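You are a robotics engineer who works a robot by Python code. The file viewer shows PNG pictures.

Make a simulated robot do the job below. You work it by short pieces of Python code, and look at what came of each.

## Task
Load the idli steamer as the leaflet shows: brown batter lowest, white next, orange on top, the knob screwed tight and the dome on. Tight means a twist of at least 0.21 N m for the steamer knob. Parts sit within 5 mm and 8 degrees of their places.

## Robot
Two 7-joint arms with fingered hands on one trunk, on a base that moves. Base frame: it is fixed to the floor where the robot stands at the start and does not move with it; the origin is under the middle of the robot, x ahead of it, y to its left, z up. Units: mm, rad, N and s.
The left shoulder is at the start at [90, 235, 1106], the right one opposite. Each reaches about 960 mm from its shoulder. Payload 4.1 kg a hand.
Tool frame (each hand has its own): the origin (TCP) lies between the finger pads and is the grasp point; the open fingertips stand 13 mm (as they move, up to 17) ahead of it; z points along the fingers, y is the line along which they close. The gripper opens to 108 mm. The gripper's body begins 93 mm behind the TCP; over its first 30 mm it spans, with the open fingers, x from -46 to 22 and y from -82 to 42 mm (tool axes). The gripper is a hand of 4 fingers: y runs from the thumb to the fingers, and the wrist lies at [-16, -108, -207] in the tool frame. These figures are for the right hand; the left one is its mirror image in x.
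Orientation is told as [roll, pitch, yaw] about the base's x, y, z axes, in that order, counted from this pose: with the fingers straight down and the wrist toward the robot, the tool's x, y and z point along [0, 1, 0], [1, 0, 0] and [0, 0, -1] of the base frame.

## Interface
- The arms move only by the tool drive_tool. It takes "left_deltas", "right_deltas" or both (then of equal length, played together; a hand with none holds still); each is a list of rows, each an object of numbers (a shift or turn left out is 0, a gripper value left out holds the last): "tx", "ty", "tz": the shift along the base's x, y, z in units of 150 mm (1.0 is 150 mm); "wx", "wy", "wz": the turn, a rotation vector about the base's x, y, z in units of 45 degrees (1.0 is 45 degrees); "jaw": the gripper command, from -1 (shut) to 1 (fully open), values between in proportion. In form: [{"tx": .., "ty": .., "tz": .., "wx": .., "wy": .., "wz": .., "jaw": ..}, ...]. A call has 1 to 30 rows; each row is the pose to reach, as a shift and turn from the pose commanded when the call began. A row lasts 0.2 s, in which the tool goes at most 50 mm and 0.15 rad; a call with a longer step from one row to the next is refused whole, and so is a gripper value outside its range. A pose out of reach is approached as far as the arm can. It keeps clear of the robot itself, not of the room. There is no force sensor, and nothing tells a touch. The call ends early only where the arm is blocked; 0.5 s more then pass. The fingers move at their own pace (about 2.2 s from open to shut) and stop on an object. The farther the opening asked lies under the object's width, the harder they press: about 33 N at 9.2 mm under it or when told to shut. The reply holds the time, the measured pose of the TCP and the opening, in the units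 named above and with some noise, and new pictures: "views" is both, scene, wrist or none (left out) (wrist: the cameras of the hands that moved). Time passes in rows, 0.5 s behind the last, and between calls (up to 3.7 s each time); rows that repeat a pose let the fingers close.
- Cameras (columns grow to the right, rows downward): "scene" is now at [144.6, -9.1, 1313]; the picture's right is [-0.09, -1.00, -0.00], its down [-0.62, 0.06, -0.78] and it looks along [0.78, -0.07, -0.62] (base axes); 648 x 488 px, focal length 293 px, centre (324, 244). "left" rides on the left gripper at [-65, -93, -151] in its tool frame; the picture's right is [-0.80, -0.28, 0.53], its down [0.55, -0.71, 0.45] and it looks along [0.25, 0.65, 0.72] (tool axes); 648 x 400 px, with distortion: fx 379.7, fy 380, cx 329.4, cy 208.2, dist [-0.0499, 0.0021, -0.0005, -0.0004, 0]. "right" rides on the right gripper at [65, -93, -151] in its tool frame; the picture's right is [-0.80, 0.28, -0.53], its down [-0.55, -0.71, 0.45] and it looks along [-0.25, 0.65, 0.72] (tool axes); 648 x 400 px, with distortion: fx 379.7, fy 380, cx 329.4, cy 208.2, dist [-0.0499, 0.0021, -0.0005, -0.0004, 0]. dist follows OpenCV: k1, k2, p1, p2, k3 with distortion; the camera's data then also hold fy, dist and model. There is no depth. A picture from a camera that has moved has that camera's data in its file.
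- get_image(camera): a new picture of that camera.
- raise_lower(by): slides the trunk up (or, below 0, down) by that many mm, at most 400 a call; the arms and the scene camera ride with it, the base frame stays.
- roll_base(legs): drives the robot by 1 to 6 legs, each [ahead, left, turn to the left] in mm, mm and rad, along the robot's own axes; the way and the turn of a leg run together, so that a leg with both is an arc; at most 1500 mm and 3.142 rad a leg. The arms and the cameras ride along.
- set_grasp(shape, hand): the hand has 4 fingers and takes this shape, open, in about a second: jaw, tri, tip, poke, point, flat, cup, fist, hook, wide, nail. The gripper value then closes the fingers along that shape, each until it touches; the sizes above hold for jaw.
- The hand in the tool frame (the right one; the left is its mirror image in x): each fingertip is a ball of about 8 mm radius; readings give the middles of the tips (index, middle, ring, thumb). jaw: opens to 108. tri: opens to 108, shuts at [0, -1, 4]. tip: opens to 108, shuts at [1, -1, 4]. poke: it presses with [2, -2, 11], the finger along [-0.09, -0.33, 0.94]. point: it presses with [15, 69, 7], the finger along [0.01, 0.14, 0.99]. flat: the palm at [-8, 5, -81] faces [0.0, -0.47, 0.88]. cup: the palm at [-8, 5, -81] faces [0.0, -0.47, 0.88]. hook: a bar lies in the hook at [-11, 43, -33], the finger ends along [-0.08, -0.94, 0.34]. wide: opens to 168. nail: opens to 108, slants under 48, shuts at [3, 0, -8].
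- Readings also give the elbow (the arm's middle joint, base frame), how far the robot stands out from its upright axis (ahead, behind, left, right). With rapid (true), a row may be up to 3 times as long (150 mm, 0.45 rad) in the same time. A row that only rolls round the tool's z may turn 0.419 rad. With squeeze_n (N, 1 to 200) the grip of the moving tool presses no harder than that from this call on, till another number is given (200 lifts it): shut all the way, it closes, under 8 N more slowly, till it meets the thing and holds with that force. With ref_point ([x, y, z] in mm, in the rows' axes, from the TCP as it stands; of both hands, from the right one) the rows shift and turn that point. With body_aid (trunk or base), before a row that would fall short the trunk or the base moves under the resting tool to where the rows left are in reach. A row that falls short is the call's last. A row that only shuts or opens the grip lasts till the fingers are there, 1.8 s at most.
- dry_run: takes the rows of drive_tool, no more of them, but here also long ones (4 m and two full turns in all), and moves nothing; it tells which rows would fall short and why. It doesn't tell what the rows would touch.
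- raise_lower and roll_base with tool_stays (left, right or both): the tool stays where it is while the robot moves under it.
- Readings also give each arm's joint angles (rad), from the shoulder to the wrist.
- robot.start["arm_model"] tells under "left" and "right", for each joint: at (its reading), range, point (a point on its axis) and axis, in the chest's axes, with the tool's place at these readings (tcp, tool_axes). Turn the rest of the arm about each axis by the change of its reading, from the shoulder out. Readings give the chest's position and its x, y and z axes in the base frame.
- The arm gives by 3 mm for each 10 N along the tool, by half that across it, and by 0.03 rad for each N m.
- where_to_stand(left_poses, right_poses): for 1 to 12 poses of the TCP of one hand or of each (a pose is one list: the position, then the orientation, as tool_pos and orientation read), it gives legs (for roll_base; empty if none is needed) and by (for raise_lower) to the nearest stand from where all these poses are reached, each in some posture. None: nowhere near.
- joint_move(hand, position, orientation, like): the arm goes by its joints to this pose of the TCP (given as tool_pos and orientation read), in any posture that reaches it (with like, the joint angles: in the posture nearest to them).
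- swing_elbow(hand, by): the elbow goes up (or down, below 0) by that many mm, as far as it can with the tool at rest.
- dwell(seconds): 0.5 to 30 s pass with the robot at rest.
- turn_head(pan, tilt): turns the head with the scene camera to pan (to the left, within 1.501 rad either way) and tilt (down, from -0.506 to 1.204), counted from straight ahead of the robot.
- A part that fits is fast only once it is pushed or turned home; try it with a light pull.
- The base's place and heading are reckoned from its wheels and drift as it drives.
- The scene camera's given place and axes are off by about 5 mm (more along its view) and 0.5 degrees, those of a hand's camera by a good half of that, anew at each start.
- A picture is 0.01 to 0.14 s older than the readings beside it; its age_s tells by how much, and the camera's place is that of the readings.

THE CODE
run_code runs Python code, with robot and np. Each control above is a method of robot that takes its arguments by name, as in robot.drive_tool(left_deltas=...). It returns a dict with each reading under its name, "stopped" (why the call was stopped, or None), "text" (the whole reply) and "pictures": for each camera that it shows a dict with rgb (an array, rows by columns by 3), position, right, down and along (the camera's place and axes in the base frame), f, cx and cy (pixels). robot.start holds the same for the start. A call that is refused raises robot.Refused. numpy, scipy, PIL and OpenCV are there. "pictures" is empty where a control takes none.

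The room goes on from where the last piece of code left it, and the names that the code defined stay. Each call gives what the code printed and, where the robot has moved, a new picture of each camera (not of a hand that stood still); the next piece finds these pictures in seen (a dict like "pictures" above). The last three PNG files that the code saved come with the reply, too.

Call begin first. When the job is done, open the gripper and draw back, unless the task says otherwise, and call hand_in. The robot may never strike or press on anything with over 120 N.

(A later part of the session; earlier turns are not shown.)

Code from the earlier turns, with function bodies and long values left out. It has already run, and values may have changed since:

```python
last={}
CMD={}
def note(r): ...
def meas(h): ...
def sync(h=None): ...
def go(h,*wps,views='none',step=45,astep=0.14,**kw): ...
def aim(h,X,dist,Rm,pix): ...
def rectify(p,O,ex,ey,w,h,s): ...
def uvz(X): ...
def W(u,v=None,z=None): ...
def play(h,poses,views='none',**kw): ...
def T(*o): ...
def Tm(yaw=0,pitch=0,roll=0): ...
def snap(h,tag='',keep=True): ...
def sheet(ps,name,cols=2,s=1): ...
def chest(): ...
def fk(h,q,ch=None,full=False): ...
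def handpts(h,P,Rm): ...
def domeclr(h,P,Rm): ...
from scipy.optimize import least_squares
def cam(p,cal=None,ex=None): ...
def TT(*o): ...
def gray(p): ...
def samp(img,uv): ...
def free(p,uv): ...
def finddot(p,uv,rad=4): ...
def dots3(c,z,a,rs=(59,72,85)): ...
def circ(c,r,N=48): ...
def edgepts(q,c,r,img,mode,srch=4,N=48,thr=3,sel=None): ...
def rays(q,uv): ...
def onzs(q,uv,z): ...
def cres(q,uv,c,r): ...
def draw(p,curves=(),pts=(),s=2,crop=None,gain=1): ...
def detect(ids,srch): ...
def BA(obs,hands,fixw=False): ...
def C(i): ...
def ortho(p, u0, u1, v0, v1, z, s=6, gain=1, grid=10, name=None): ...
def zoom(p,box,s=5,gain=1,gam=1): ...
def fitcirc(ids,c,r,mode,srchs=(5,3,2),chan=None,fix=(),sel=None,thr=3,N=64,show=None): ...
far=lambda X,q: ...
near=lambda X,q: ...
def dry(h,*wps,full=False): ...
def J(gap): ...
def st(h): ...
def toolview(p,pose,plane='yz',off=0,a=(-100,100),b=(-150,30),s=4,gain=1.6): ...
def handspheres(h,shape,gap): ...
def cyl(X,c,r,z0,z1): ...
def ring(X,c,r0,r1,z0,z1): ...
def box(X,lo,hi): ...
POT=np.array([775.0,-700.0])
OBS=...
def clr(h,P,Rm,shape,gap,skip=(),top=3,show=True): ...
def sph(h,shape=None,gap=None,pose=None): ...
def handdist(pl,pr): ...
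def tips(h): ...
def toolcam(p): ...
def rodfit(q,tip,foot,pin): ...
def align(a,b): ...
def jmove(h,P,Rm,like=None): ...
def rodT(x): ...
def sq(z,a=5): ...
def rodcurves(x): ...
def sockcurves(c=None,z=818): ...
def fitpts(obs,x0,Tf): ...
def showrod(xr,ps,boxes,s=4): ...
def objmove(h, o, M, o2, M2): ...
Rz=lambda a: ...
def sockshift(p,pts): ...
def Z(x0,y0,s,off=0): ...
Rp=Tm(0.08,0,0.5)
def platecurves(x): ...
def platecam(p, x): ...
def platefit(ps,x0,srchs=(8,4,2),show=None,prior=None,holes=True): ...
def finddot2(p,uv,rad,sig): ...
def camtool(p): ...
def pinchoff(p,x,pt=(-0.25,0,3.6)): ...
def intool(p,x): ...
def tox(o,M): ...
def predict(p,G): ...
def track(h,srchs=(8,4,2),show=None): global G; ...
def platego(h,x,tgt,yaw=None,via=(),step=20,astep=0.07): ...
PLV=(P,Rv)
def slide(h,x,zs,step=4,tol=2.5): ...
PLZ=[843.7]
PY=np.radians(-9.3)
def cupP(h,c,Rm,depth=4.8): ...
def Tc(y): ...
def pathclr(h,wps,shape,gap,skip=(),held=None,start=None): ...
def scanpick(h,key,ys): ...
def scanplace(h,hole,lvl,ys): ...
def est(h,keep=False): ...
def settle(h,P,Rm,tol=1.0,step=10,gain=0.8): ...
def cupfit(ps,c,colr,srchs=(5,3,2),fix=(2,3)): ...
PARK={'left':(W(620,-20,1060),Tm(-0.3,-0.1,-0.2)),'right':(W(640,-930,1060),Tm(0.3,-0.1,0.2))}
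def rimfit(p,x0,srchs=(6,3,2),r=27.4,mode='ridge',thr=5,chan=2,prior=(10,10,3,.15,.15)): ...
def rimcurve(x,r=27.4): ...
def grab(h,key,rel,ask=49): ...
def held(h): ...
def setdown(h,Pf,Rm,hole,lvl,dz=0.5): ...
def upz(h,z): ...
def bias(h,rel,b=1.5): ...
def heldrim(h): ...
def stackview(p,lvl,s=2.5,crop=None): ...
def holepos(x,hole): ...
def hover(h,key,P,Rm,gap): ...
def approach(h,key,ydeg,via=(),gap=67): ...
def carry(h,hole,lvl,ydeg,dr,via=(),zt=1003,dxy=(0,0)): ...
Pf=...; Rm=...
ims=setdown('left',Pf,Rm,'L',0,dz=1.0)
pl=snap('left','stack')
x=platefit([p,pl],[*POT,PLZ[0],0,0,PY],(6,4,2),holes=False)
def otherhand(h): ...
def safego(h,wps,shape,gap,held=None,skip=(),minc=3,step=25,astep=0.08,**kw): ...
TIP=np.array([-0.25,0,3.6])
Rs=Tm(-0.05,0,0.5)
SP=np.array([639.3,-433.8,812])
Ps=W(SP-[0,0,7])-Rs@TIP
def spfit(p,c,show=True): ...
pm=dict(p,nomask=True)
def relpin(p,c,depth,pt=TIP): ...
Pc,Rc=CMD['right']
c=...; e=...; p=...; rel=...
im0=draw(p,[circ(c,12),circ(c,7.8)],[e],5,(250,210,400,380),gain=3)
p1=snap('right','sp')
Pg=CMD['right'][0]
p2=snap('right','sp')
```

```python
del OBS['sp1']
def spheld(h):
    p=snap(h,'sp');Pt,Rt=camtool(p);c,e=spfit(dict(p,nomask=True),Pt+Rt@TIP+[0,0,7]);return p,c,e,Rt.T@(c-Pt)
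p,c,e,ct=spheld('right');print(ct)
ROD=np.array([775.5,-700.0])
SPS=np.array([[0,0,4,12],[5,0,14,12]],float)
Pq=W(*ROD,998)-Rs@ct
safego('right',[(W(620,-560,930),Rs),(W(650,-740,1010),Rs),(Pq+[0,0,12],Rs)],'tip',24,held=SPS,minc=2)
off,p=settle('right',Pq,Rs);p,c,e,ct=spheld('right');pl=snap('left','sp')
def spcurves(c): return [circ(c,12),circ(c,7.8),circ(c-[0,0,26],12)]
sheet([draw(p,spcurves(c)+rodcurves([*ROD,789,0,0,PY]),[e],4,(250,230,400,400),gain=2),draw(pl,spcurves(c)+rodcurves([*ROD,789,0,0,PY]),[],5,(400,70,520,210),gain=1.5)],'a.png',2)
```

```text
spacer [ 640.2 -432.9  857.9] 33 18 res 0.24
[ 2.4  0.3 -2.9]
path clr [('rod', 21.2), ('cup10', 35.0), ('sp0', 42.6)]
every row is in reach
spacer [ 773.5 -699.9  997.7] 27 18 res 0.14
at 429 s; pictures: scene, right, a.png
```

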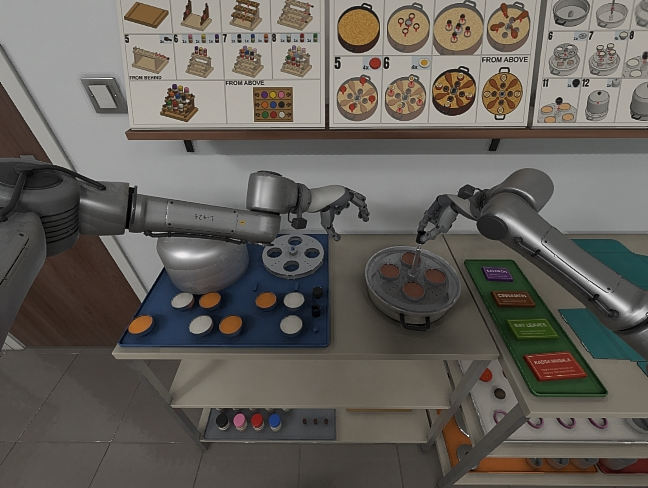

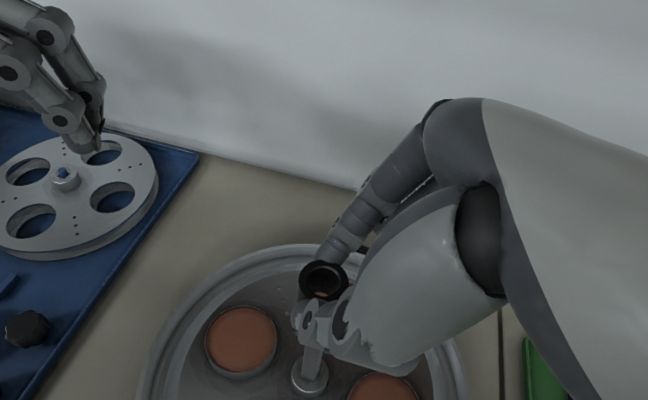

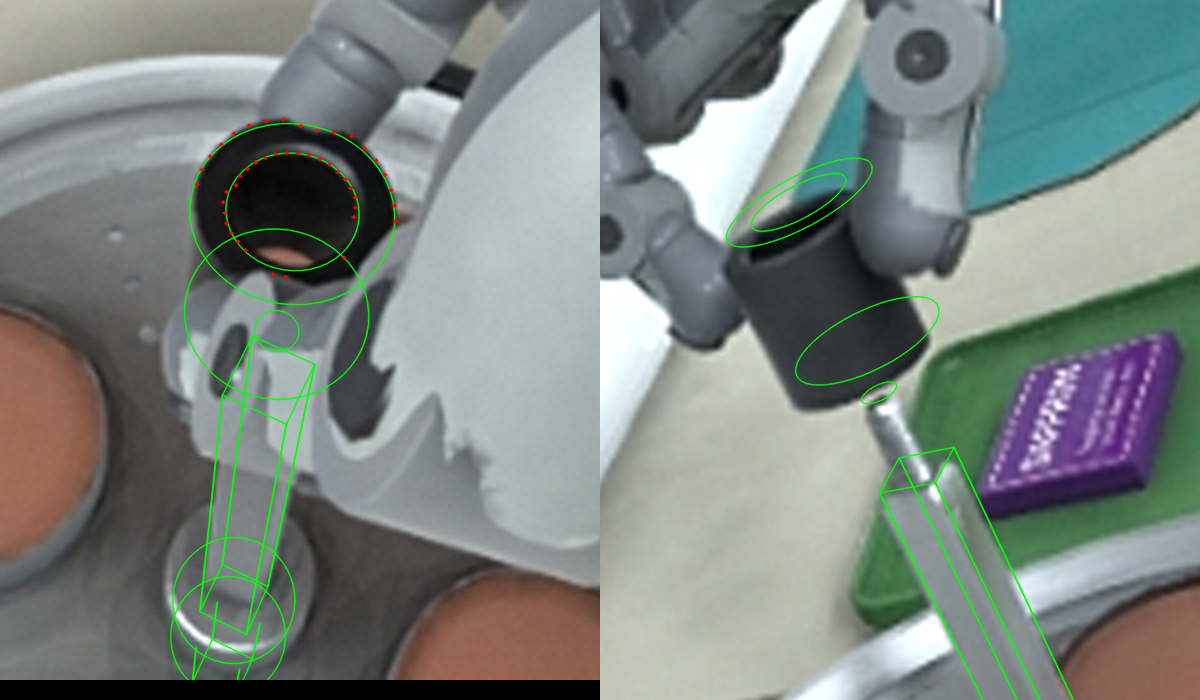

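```python
Pc,Rc=CMD['right'];Pc=Pc+W(0.3,-0.8,0)
go('right',(Pc+[0,0,-19],Rc),step=3);p,c,e,ct=spheld('right');pl=snap('left','sp')
sheet([zoom(p,(280,245,360,325),8,2.5),zoom(pl,(420,110,510,200),7,1.6)],'a.png',2)
```

```text
spacer [ 775.  -699.4  978.3] 25 18 res 0.16
at 431 s; pictures: scene, right, a.png
```

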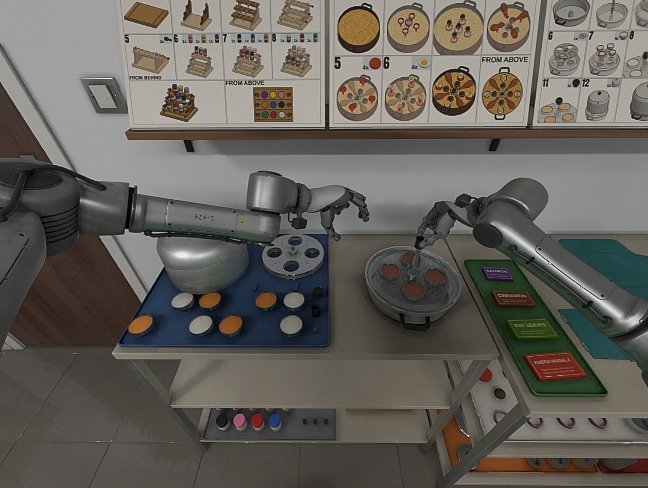

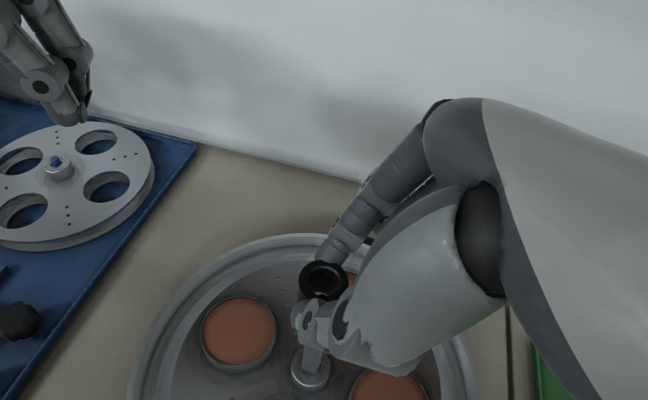

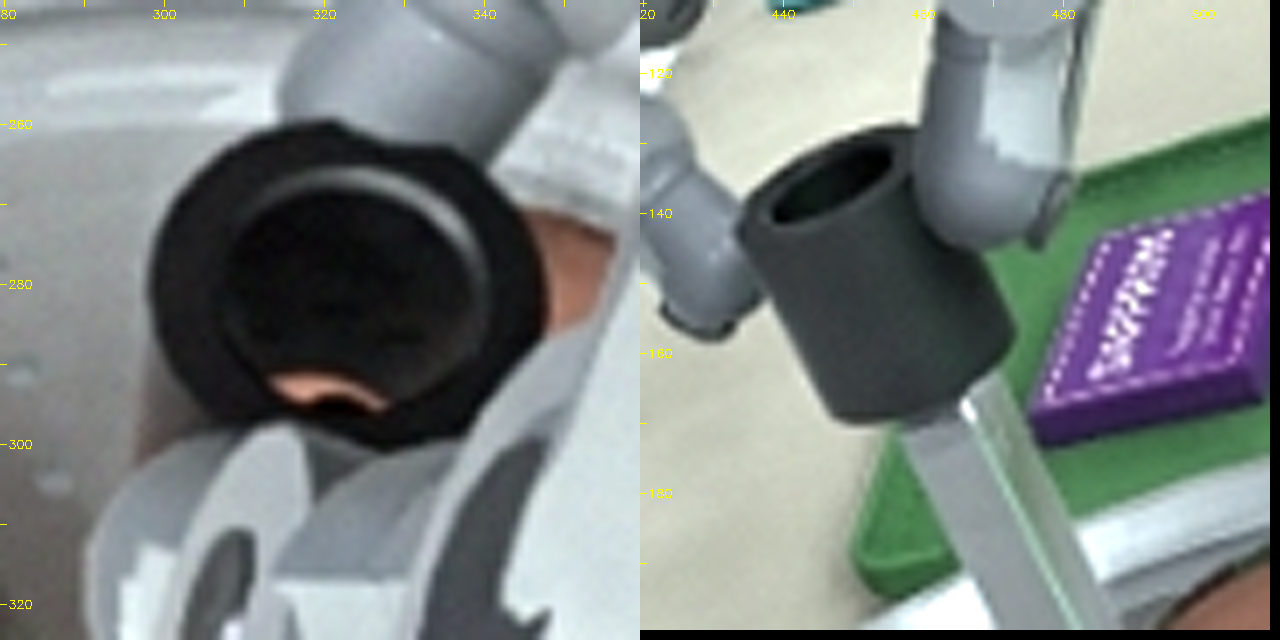

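```python
go('right',(Pc+[0,0,-34],Rc),step=2);p1,c,e,ct=spheld('right');pl1=snap('left','sp');print(uvz(meas('right')[0]-CMD['right'][0]))
go('right',(Pc+[0,0,-50],Rc),step=3);p2,c,e,ct=spheld('right');pl2=snap('left','sp');print(uvz(meas('right')[0]-CMD['right'][0]))
sheet([zoom(p1,(280,235,360,325),6,2.5),zoom(pl1,(430,120,520,220),5,1.6),zoom(p2,(280,235,360,325),6,2.5),zoom(pl2,(430,120,520,220),5,1.6)],'a.png',4)
```

```text
spacer [ 774.4 -700.2  963.5] 23 18 res 0.23
[1.6 1.  0.2]
spacer [ 774.2 -699.3  949.4] 12 17 res 0.24
[ 0.7  0.6 -0.1]
at 434 s; pictures: scene, right, a.png
```

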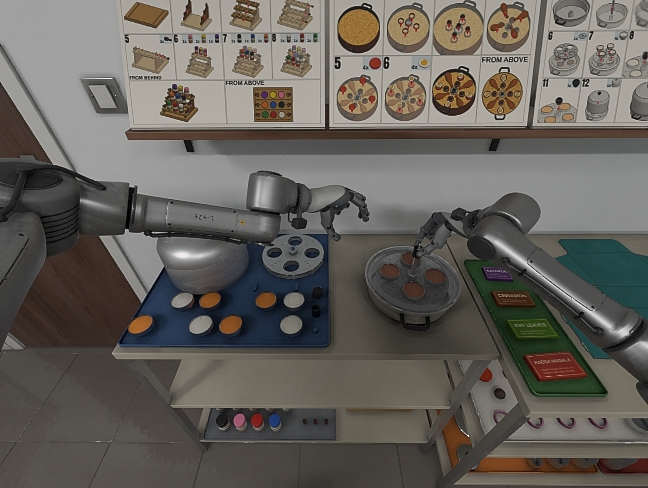

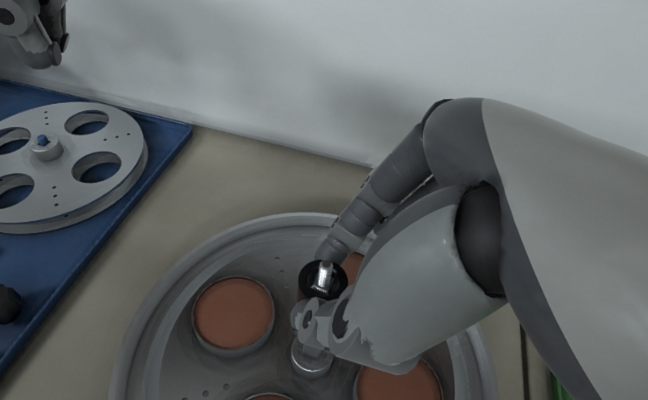

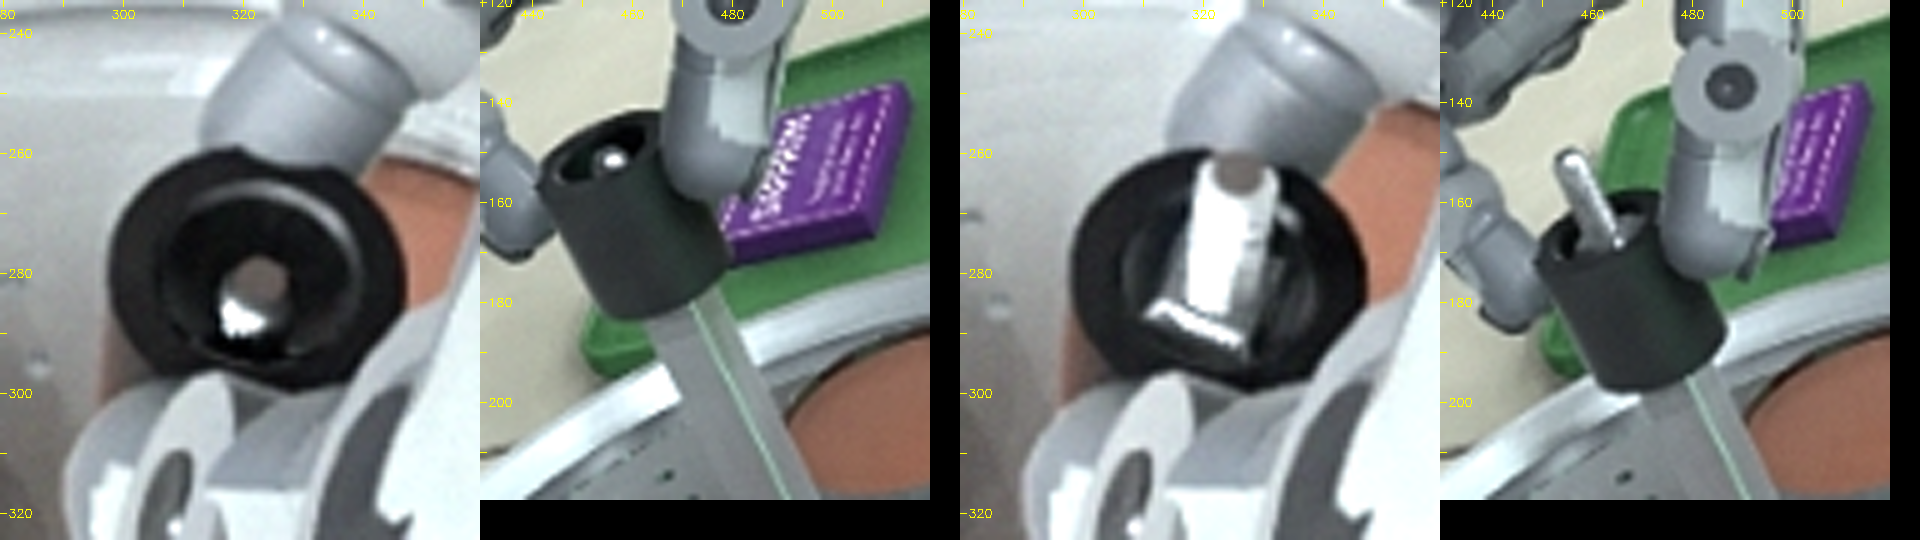

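```python
clr('right',Pc+[0,0,-114],Rc,'tip',38,top=4)
go('right',(Pc+[0,0,-100],Rc),step=5);go('right',(Pc+[0,0,-113],Rc),step=2.5);pl1=snap('left','sp');print(uvz(meas('right')[0]-CMD['right'][0]))
go('right',(None,None,J(38)));pl2=snap('left','sp')
P_=CMD['right'][0];go('right',(P_+W(0,-14,20),Rc),(P_+W(0,-60,70),Rc),step=10);pl3=snap('left','sp')
sheet([draw(q_,[circ([*ROD,858.7],14),circ([*ROD,884.7],12)],[],5,(440,170,550,290),gain=1.6) for q_ in (pl1,pl2,pl3)],'a.png',3)
```

```text
[('rod', 11.0), ('p1', 14.2), ('c0N', 14.4), ('c0F', 14.5)]
[-0.7  1.7 -0.1]
at 443 s; pictures: scene, right, a.png
```

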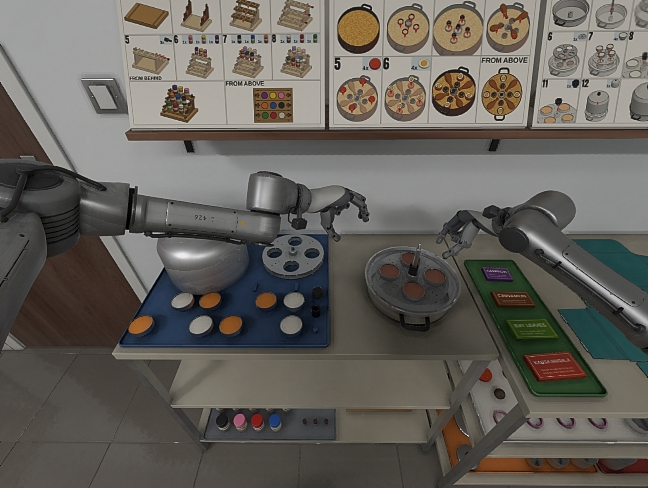

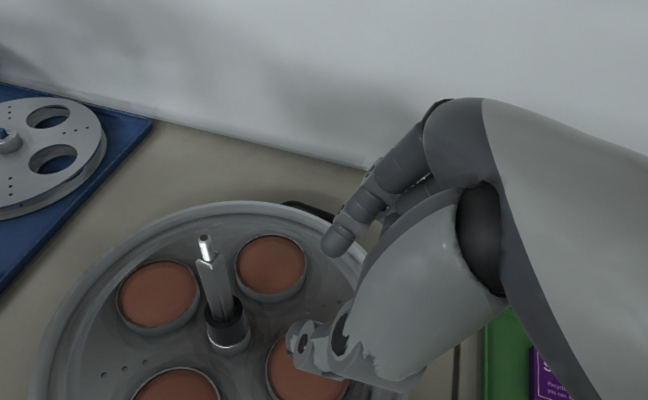

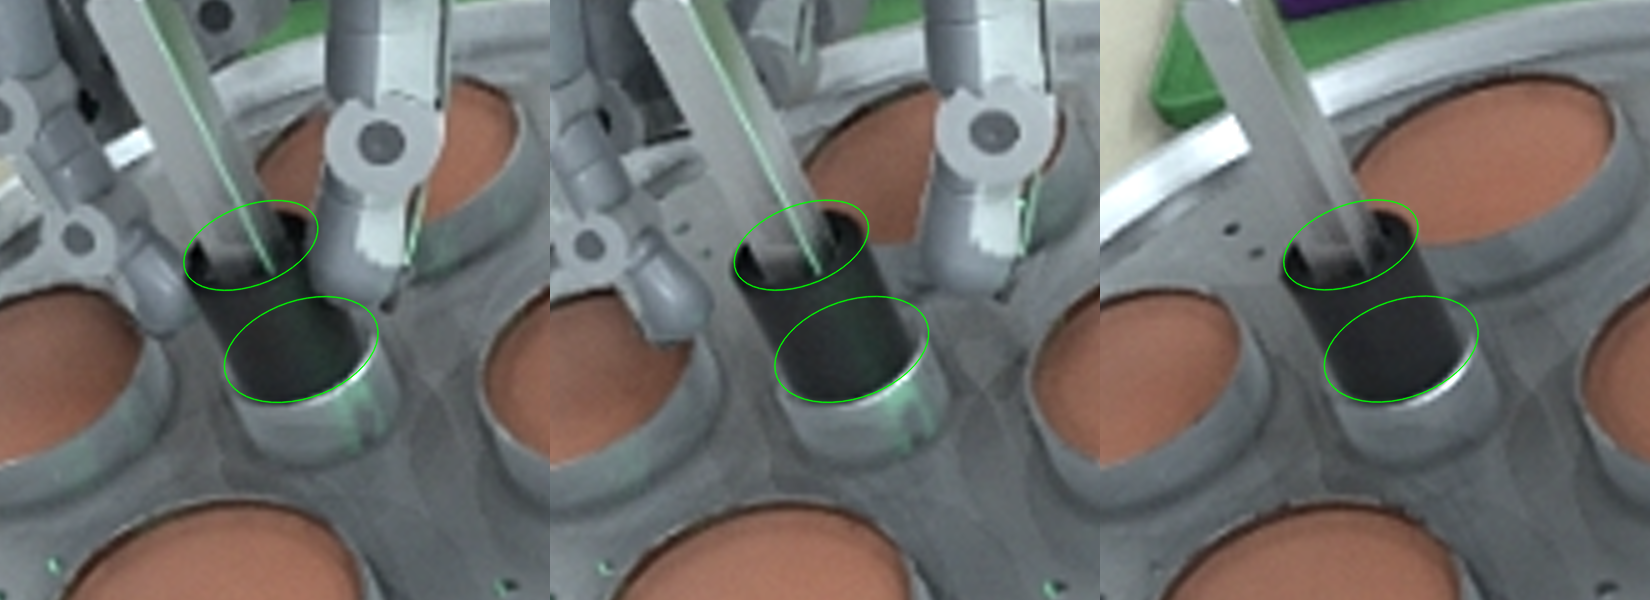

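```python
OBS['s1']=lambda X:cyl(X,POT,12,840,885)
PARK['left']=(W(640,-130,1060),Tm(-0.3,-0.1,-0.1))
safego('left',[(W(700,-400,1060),Tm(-0.7,-0.3,-0.1)),PARK['left']],'tri',66);st('left')
def plateapproach(ztop):
    go('right',(None,None,J(46)))
    Pp=W(920,-356.6,ztop+9.8)-Rp@TIP
    safego('right',[upz('right',1010),(W(720,-600,1030),Rp),(W(860,-420,940),Rp),(Pp+[0,0,70],Rp)],'tip',46);st('right')
    safego('right',[(Pp+[0,0,28],Rp)],'tip',46,step=12)
    p=snap('right','plate');x=platefit([p],[920.5,-356.6,ztop,0,0,-0.01],show='a.png');return p,x
p,xp=plateapproach(806.3)
```

```text
path clr [('shelf', 85.2), ('dome', 143.8), ('rod', 148.0)]
every row is in reach
left uvz [ 642.4 -128.9 1058.3] err [ 2.4  1.1 -1.7] rot [ 0.2  0.1 -0.4] gap 67.9 q [1.73, 1.72, -1.94, 2.33, 1.04, -0.55, 1.0] elb [ 255.  130. 1344.]
path clr [('rod', 42.0), ('wall', 51.0), ('phub', 53.8)]
every row is in reach
right uvz [ 919.2 -357.4  888.3] err [-0.9  0.7 -1.1] rot [-0.4 -0.2  0.1] gap 45.1 q [1.18, 0.11, -0.86, 0.79, 0.84, -0.78, 0.89] elb [ 511. -636. 1077.]
path clr [('phub', 16.2), ('plates', 28.8), ('floor', 49.8)]
every row is in reach
plate [ 920.6 -357.4  805.3] [-0.1  0.  -1.7] dots [6] edges [39] res 0.02
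at 457 s; pictures: scene, right, left, a.png
```

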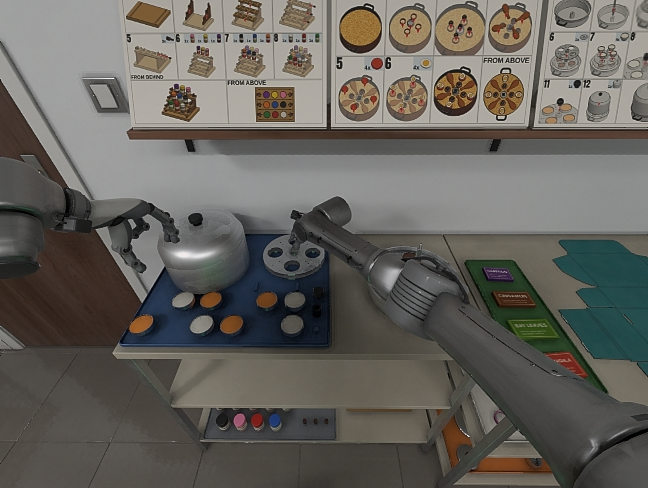

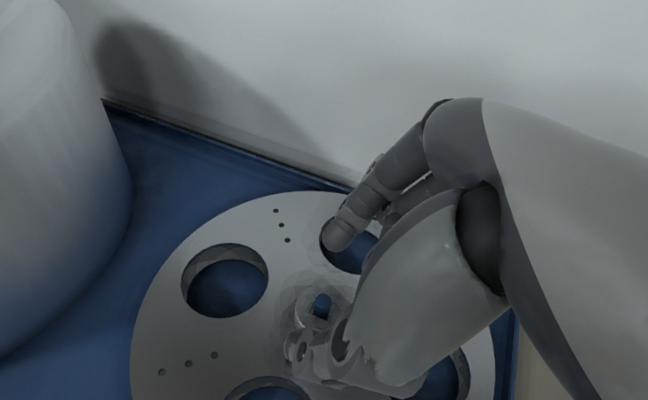

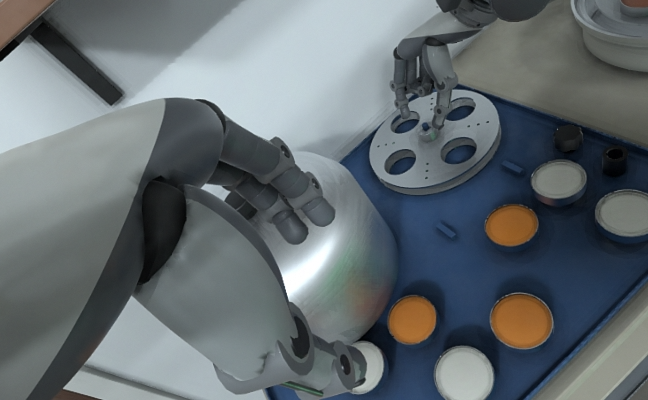

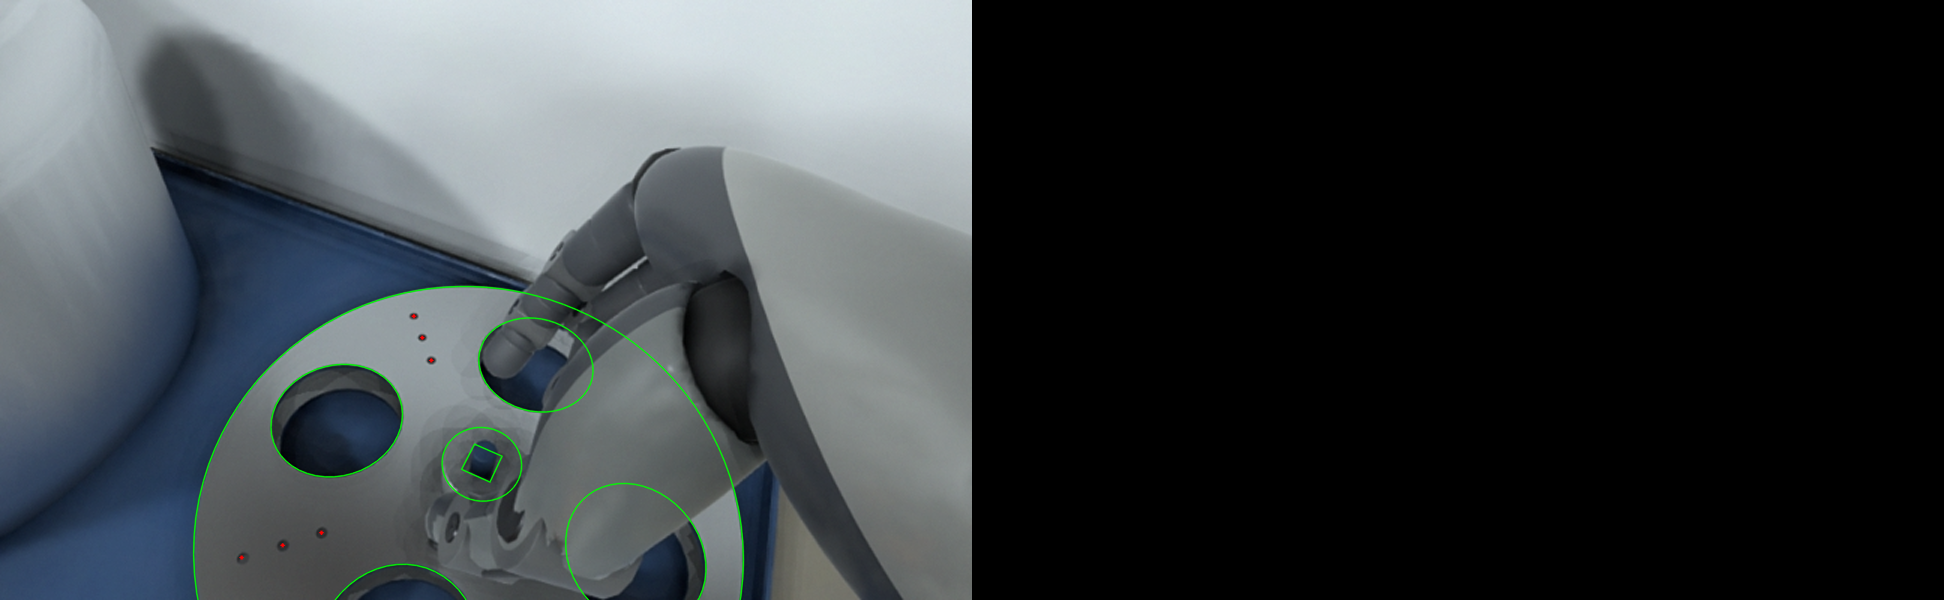

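```python
p=snap('right')
xp=platefit([p],xp,show='a.png')
print(np.round(xp,3))
```

```text
plate [ 920.6 -357.4  805.3] [-0.2 -0.  -1.7] dots [6] edges [39] res 0.06
[ 920.6 -357.4  805.3   -0.    -0.    -0. ]
at 457 s; pictures: a.png
```

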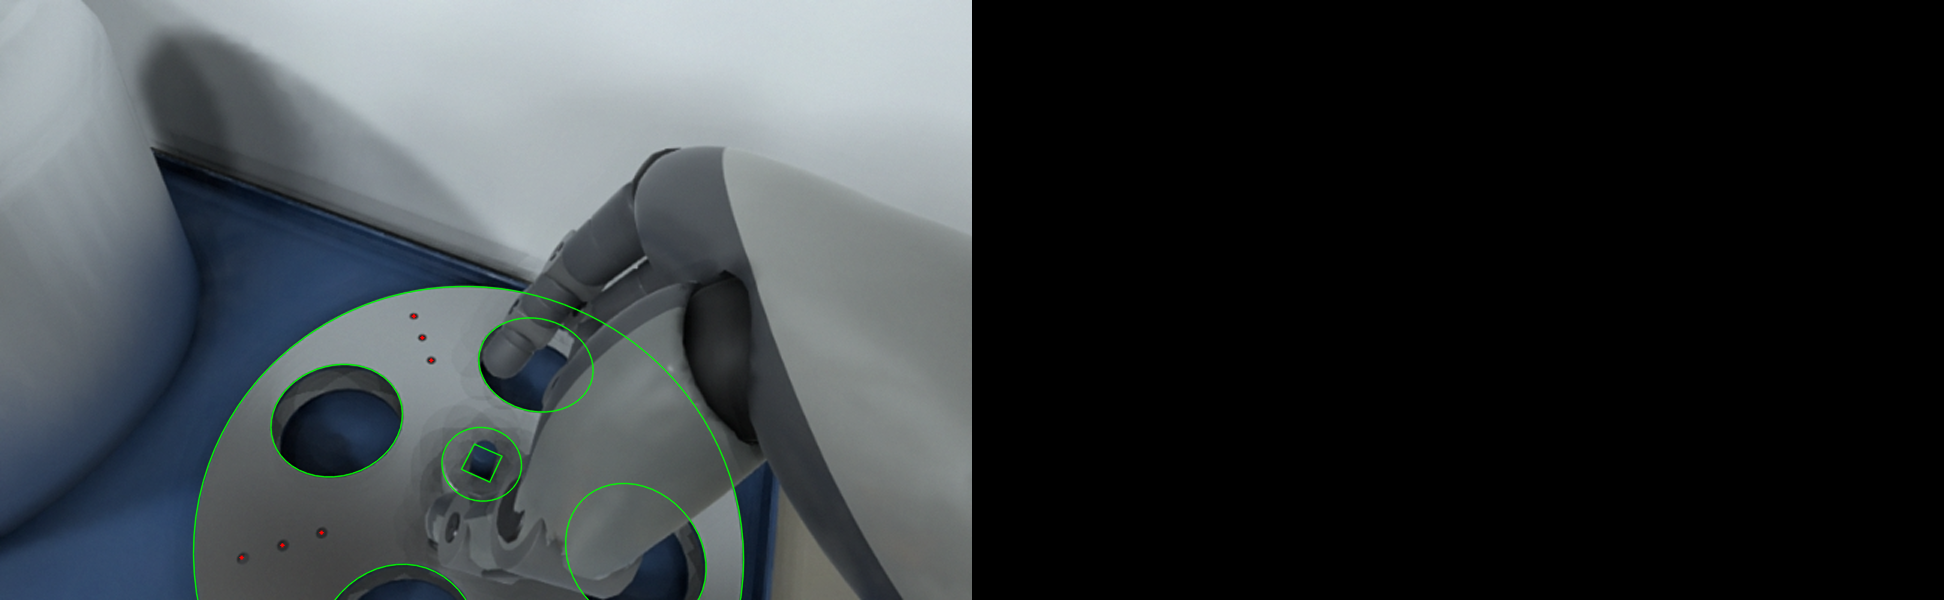

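```python
Pt,Rt=camtool(p);o,M=rodT(xp);Pg=CMD['right'][0]+W(o+M@[0,0,9.8]-(Pt+Rt@TIP))
print(uvz(Pg-CMD['right'][0]))
go('right',(Pg+[0,0,10],Rp),step=6);go('right',(Pg,Rp),step=4);st('right')
p=snap('right','plate');x=platefit([p],xp,show='a.png');print(pinchoff(p,x))
```

```text
[  1.2  -1.9 -26.8]
right uvz [ 920.4 -359.1  819.4] err [-0.9  0.9 -1.2] rot [-0.4 -0.2  0.3] gap 45.1 q [1.21, -0.01, -0.87, 0.46, 0.98, -0.6, 0.68] elb [ 501. -593. 1076.]
plate [ 921.7 -356.7  806.2] [-0.1 -0.1 -1.7] dots [6] edges [41] res 0.04
[-1.1  0.7 10.9]
at 459 s; pictures: scene, right, a.png
```

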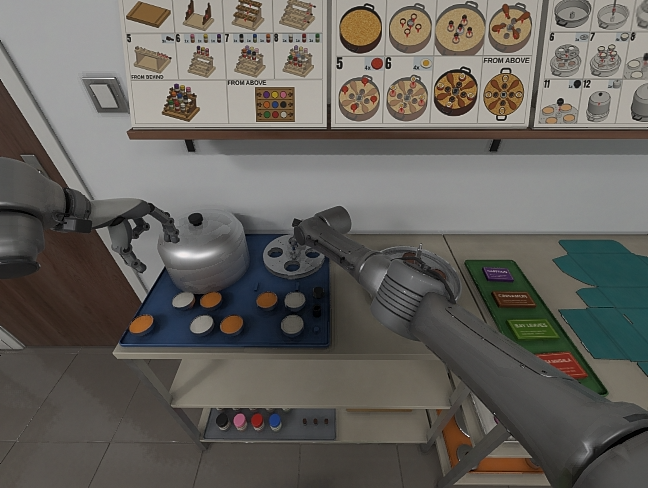

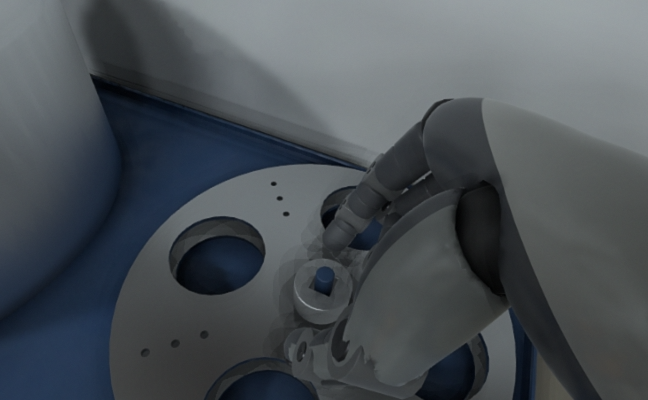

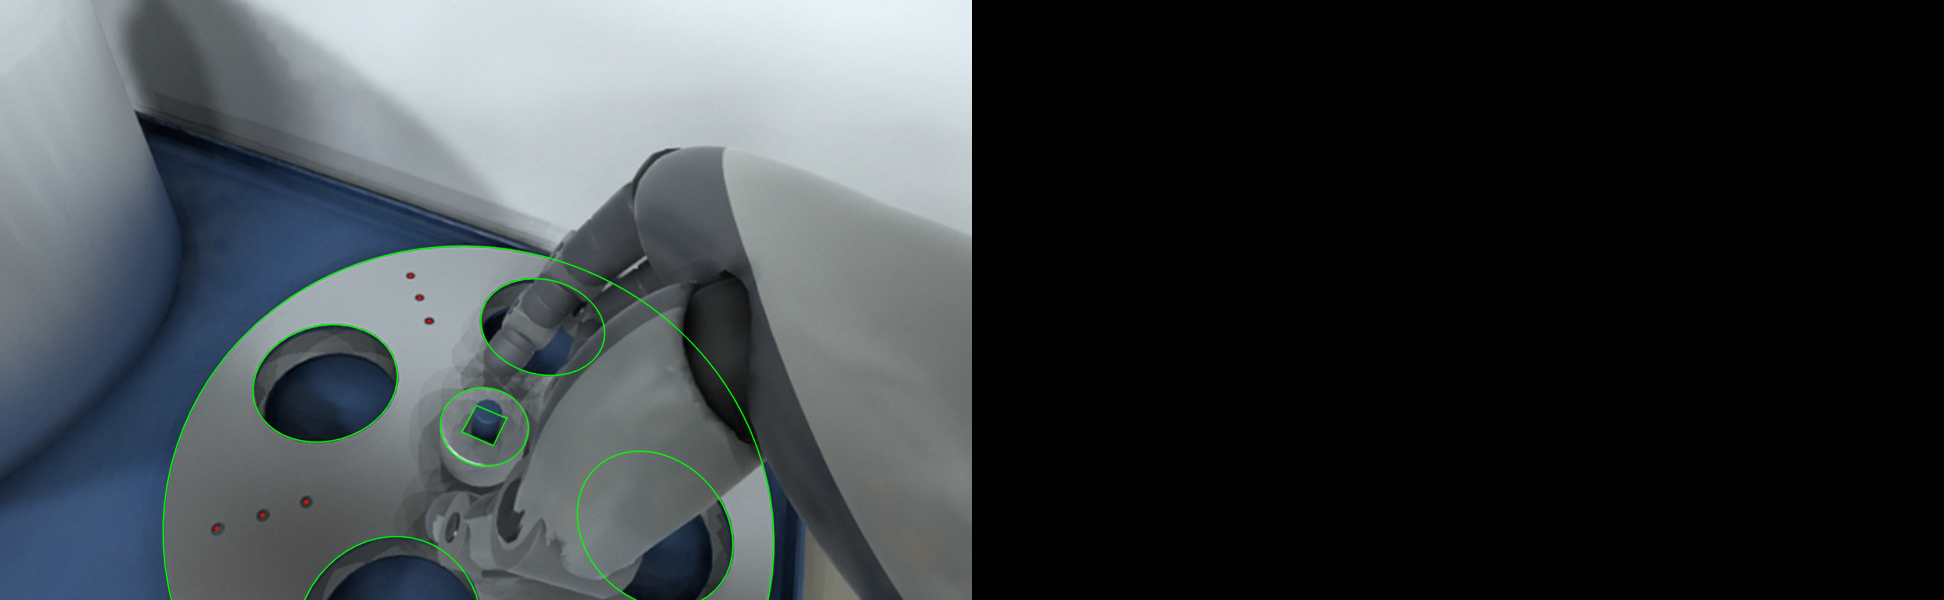

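```python
e=pinchoff(p,x)-[0,0,9.8];o,M=rodT(x)
go('right',(CMD['right'][0]-W(M@e),Rp,J(36)));st('right')
p=snap('right','plate');x=platefit([p],x);print(pinchoff(p,x))
```

```text
right uvz [ 922.  -359.6  820.6] err [-0.4  1.1  1.1] rot [-0.4 -0.1  0.3] gap 42.0 q [1.22, -0.02, -0.88, 0.44, 1.01, -0.59, 0.65] elb [ 501. -591. 1082.]
plate [ 920.3 -357.9  807.9] [ 0.2 -1.2 -1.5] dots [6] edges [41] res 0.08
[ 0.  -1.4  9.7]
at 460 s; pictures: scene, right
```

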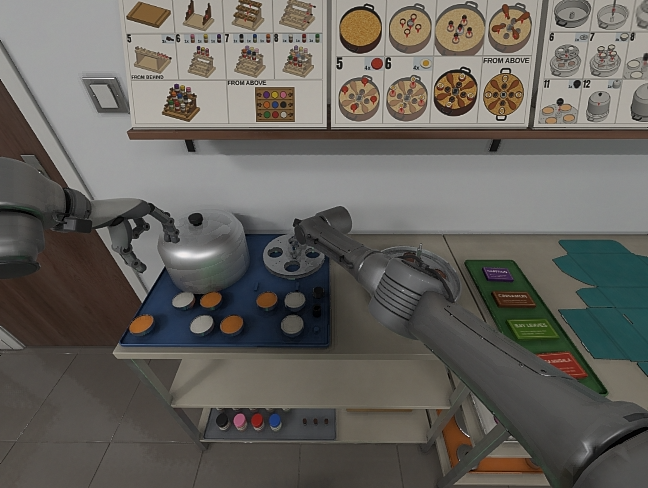

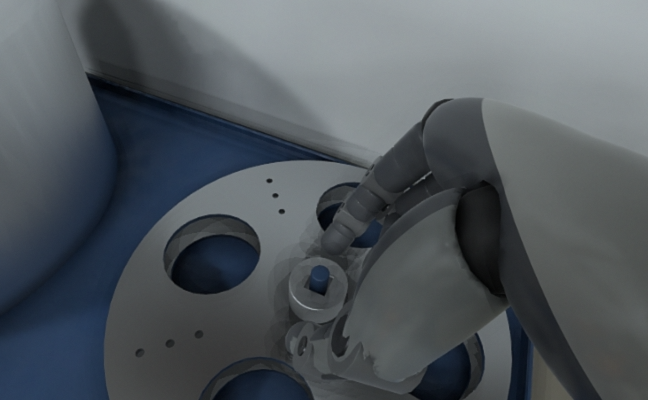

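```python
print(last['right_fingertips'],tips('right'))
go('right',(CMD['right'][0]+W(0,1.3,0.7),Rp,J(36)));note(robot.dwell(seconds=0.5));st('right')
print(last['right_fingertips'],tips('right'))
p=snap('right','plate');x=platefit([p],x);print(pinchoff(p,x))
```

```text
[[1.2, 27.6, 4.0], [-9.8, -4.3, -50.6], [-27.5, -8.4, -59.8], [-2.2, -27.9, 3.0]] [[ 949.2 -354.3  817.7]
 [ 920.5 -392.5  860.5]
 [ 918.1 -412.7  860.3]
 [ 894.2 -362.5  816.9]]
right uvz [ 920.6 -359.2  820.1] err [-1.8  0.2 -0.1] rot [-0.3 -0.2  0.2] gap 36.2 q [1.22, -0.02, -0.88, 0.42, 1.02, -0.59, 0.64] elb [ 503. -587. 1081.]
[[0.3, 25.8, 5.3], [-9.0, -3.9, -50.6], [-26.5, -7.2, -59.7], [-1.4, -30.4, 2.9]] [[ 946.1 -354.3  815.7]
 [ 919.2 -391.3  860.4]
 [ 917.5 -411.3  860.1]
 [ 890.3 -361.6  816.8]]
plate [ 921.9 -356.6  806.8] [-0.1 -0.2 -2. ] dots [6] edges [41] res 0.02
[-1.2 -0.5 10.8]
at 461 s; pictures: scene, right
```

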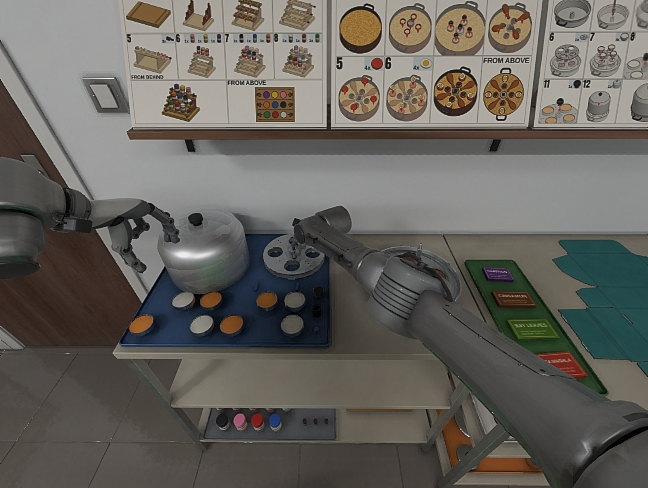

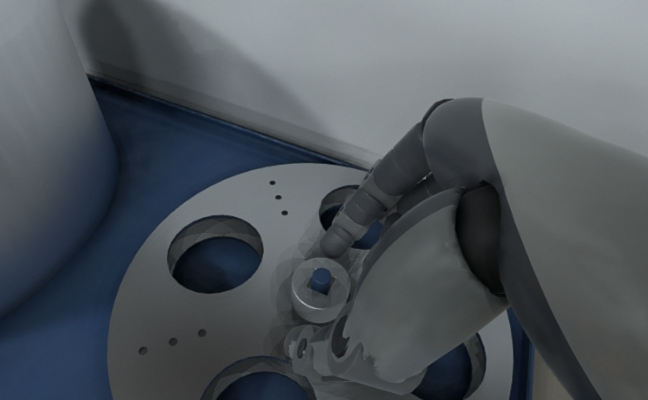

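```python
go('right',(CMD['right'][0]+W(0.6,0.3,-0.5),Rp));go('right',(None,None,J(20)));note(robot.dwell(seconds=0.5));st('right')
p=snap('right','plate');x=platefit([p],x);print(pinchoff(p,x));G=intool(p,x)
go('right',(CMD['right'][0]+[0,0,6],Rp),step=2);st('right');p,x=track('right',show='a.png')
```

```text
right uvz [ 921.6 -358.7  818. ] err [-1.4  0.5 -1.7] rot [-0.3 -0.2  0.2] gap 24.2 q [1.23, -0.03, -0.88, 0.41, 1.03, -0.58, 0.64] elb [ 501. -584. 1083.]
plate [ 921.1 -356.9  806.4] [-0.1 -0.  -2.5] dots [6] edges [41] res 0.03
[-0.3 -0.2  9.9]
right uvz [ 923.3 -357.6  823.6] err [ 0.3  1.5 -2.1] rot [-0.3 -0.2  0.2] gap 24.4 q [1.24, -0.01, -0.96, 0.42, 1.09, -0.57, 0.67] elb [ 505. -589. 1087.]
plate [ 922.7 -356.2  810.9] [-0.2  0.1 -2.4] dots [6] edges [40] res 0.08
   slip [-0.3 -0.9  0.1] [ 0.1  0.  -0.1] pinch [ 0.6  0.1 10.1]
at 465 s; pictures: scene, right, a.png
```

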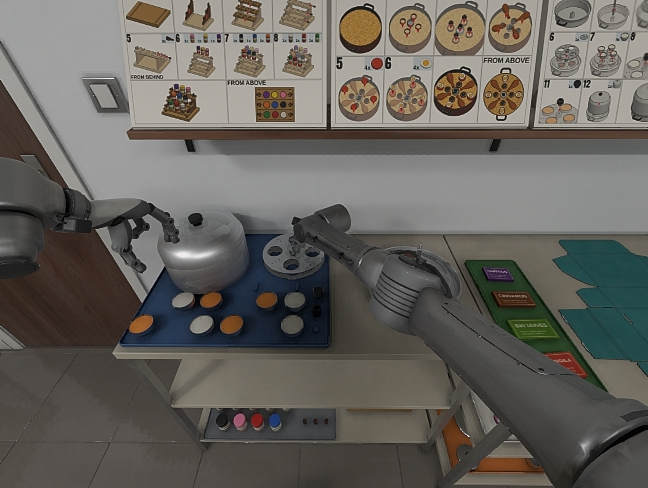

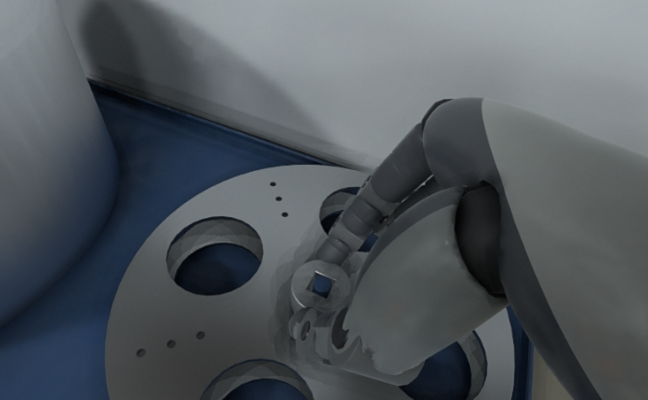

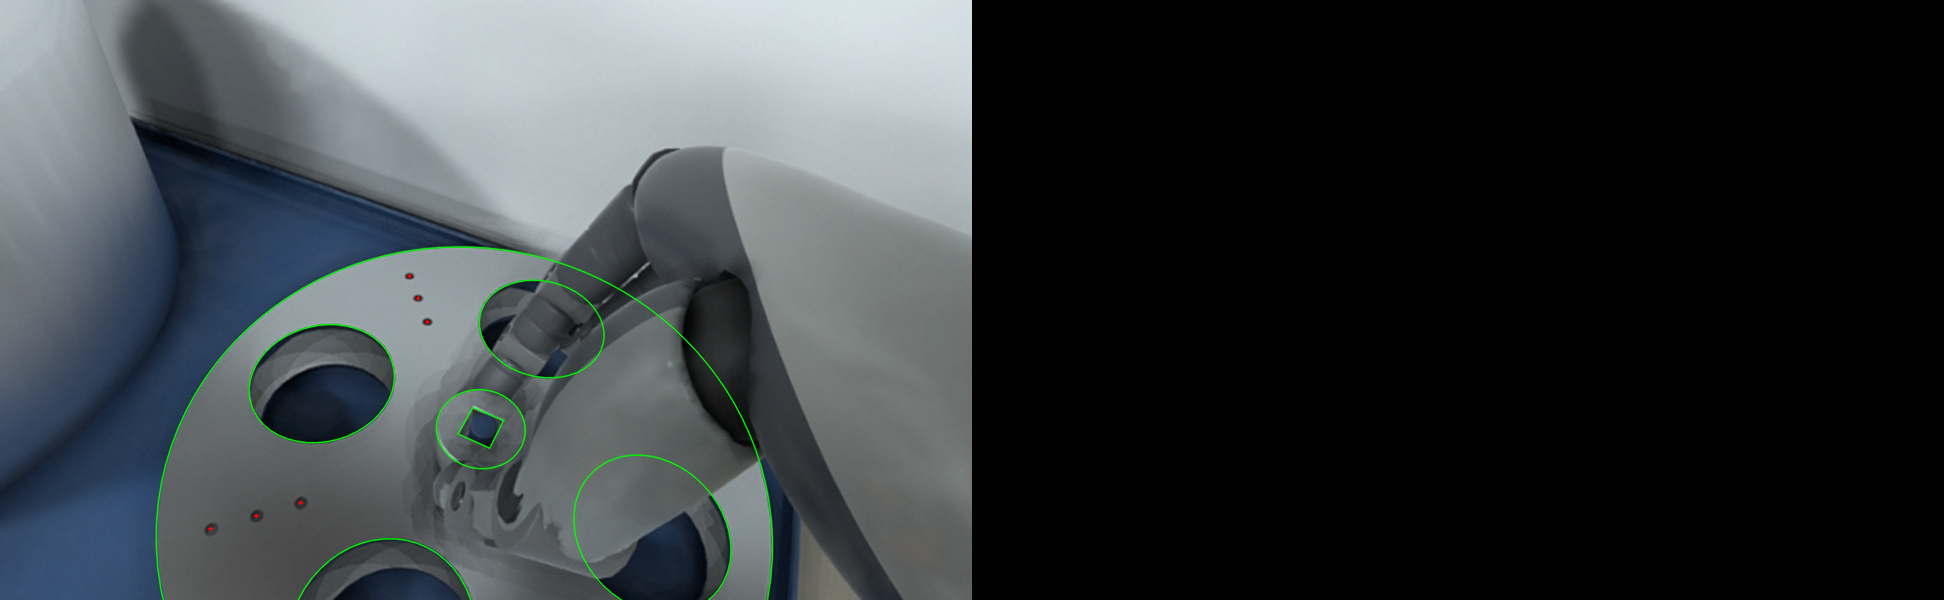

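```python
go('right',(CMD['right'][0]+W(-1,-0.5,14),Rp),step=3);st('right');p,x=track('right')
go('right',(CMD['right'][0]+W(0,0,22),Rp),step=5);st('right');p,x=track('right',show='a.png')
```

```text
right uvz [ 921.9 -358.5  839.2] err [-0.1  1.1 -0.5] rot [-0.3 -0.2  0.2] gap 24.7 q [1.2, 0.05, -0.95, 0.59, 0.96, -0.63, 0.79] elb [ 510. -613. 1076.]
plate [ 921.9 -355.4  825.4] [-0.   0.8 -2.4] dots [6] edges [39] res 0.09
   slip [0.1 0.8 0.4] [0.6 0.3 0.4] pinch [-0.4 -0.2 10.5]
right uvz [ 921.  -358.8  861.5] err [-1.   0.8 -0.2] rot [-0.3 -0.3  0.2] gap 24.2 q [1.19, 0.1, -0.93, 0.71, 0.91, -0.7, 0.86] elb [ 514. -633. 1076.]
plate [ 920.1 -356.6  846.7] [ 0.4 -0.6 -2.1] dots [6] edges [39] res 0.11
   slip [ 0.5 -0.1  0.5] [-1.1  0.3 -0.9] pinch [ 0.1 -0.8 10.6]
at 468 s; pictures: scene, right, a.png
```

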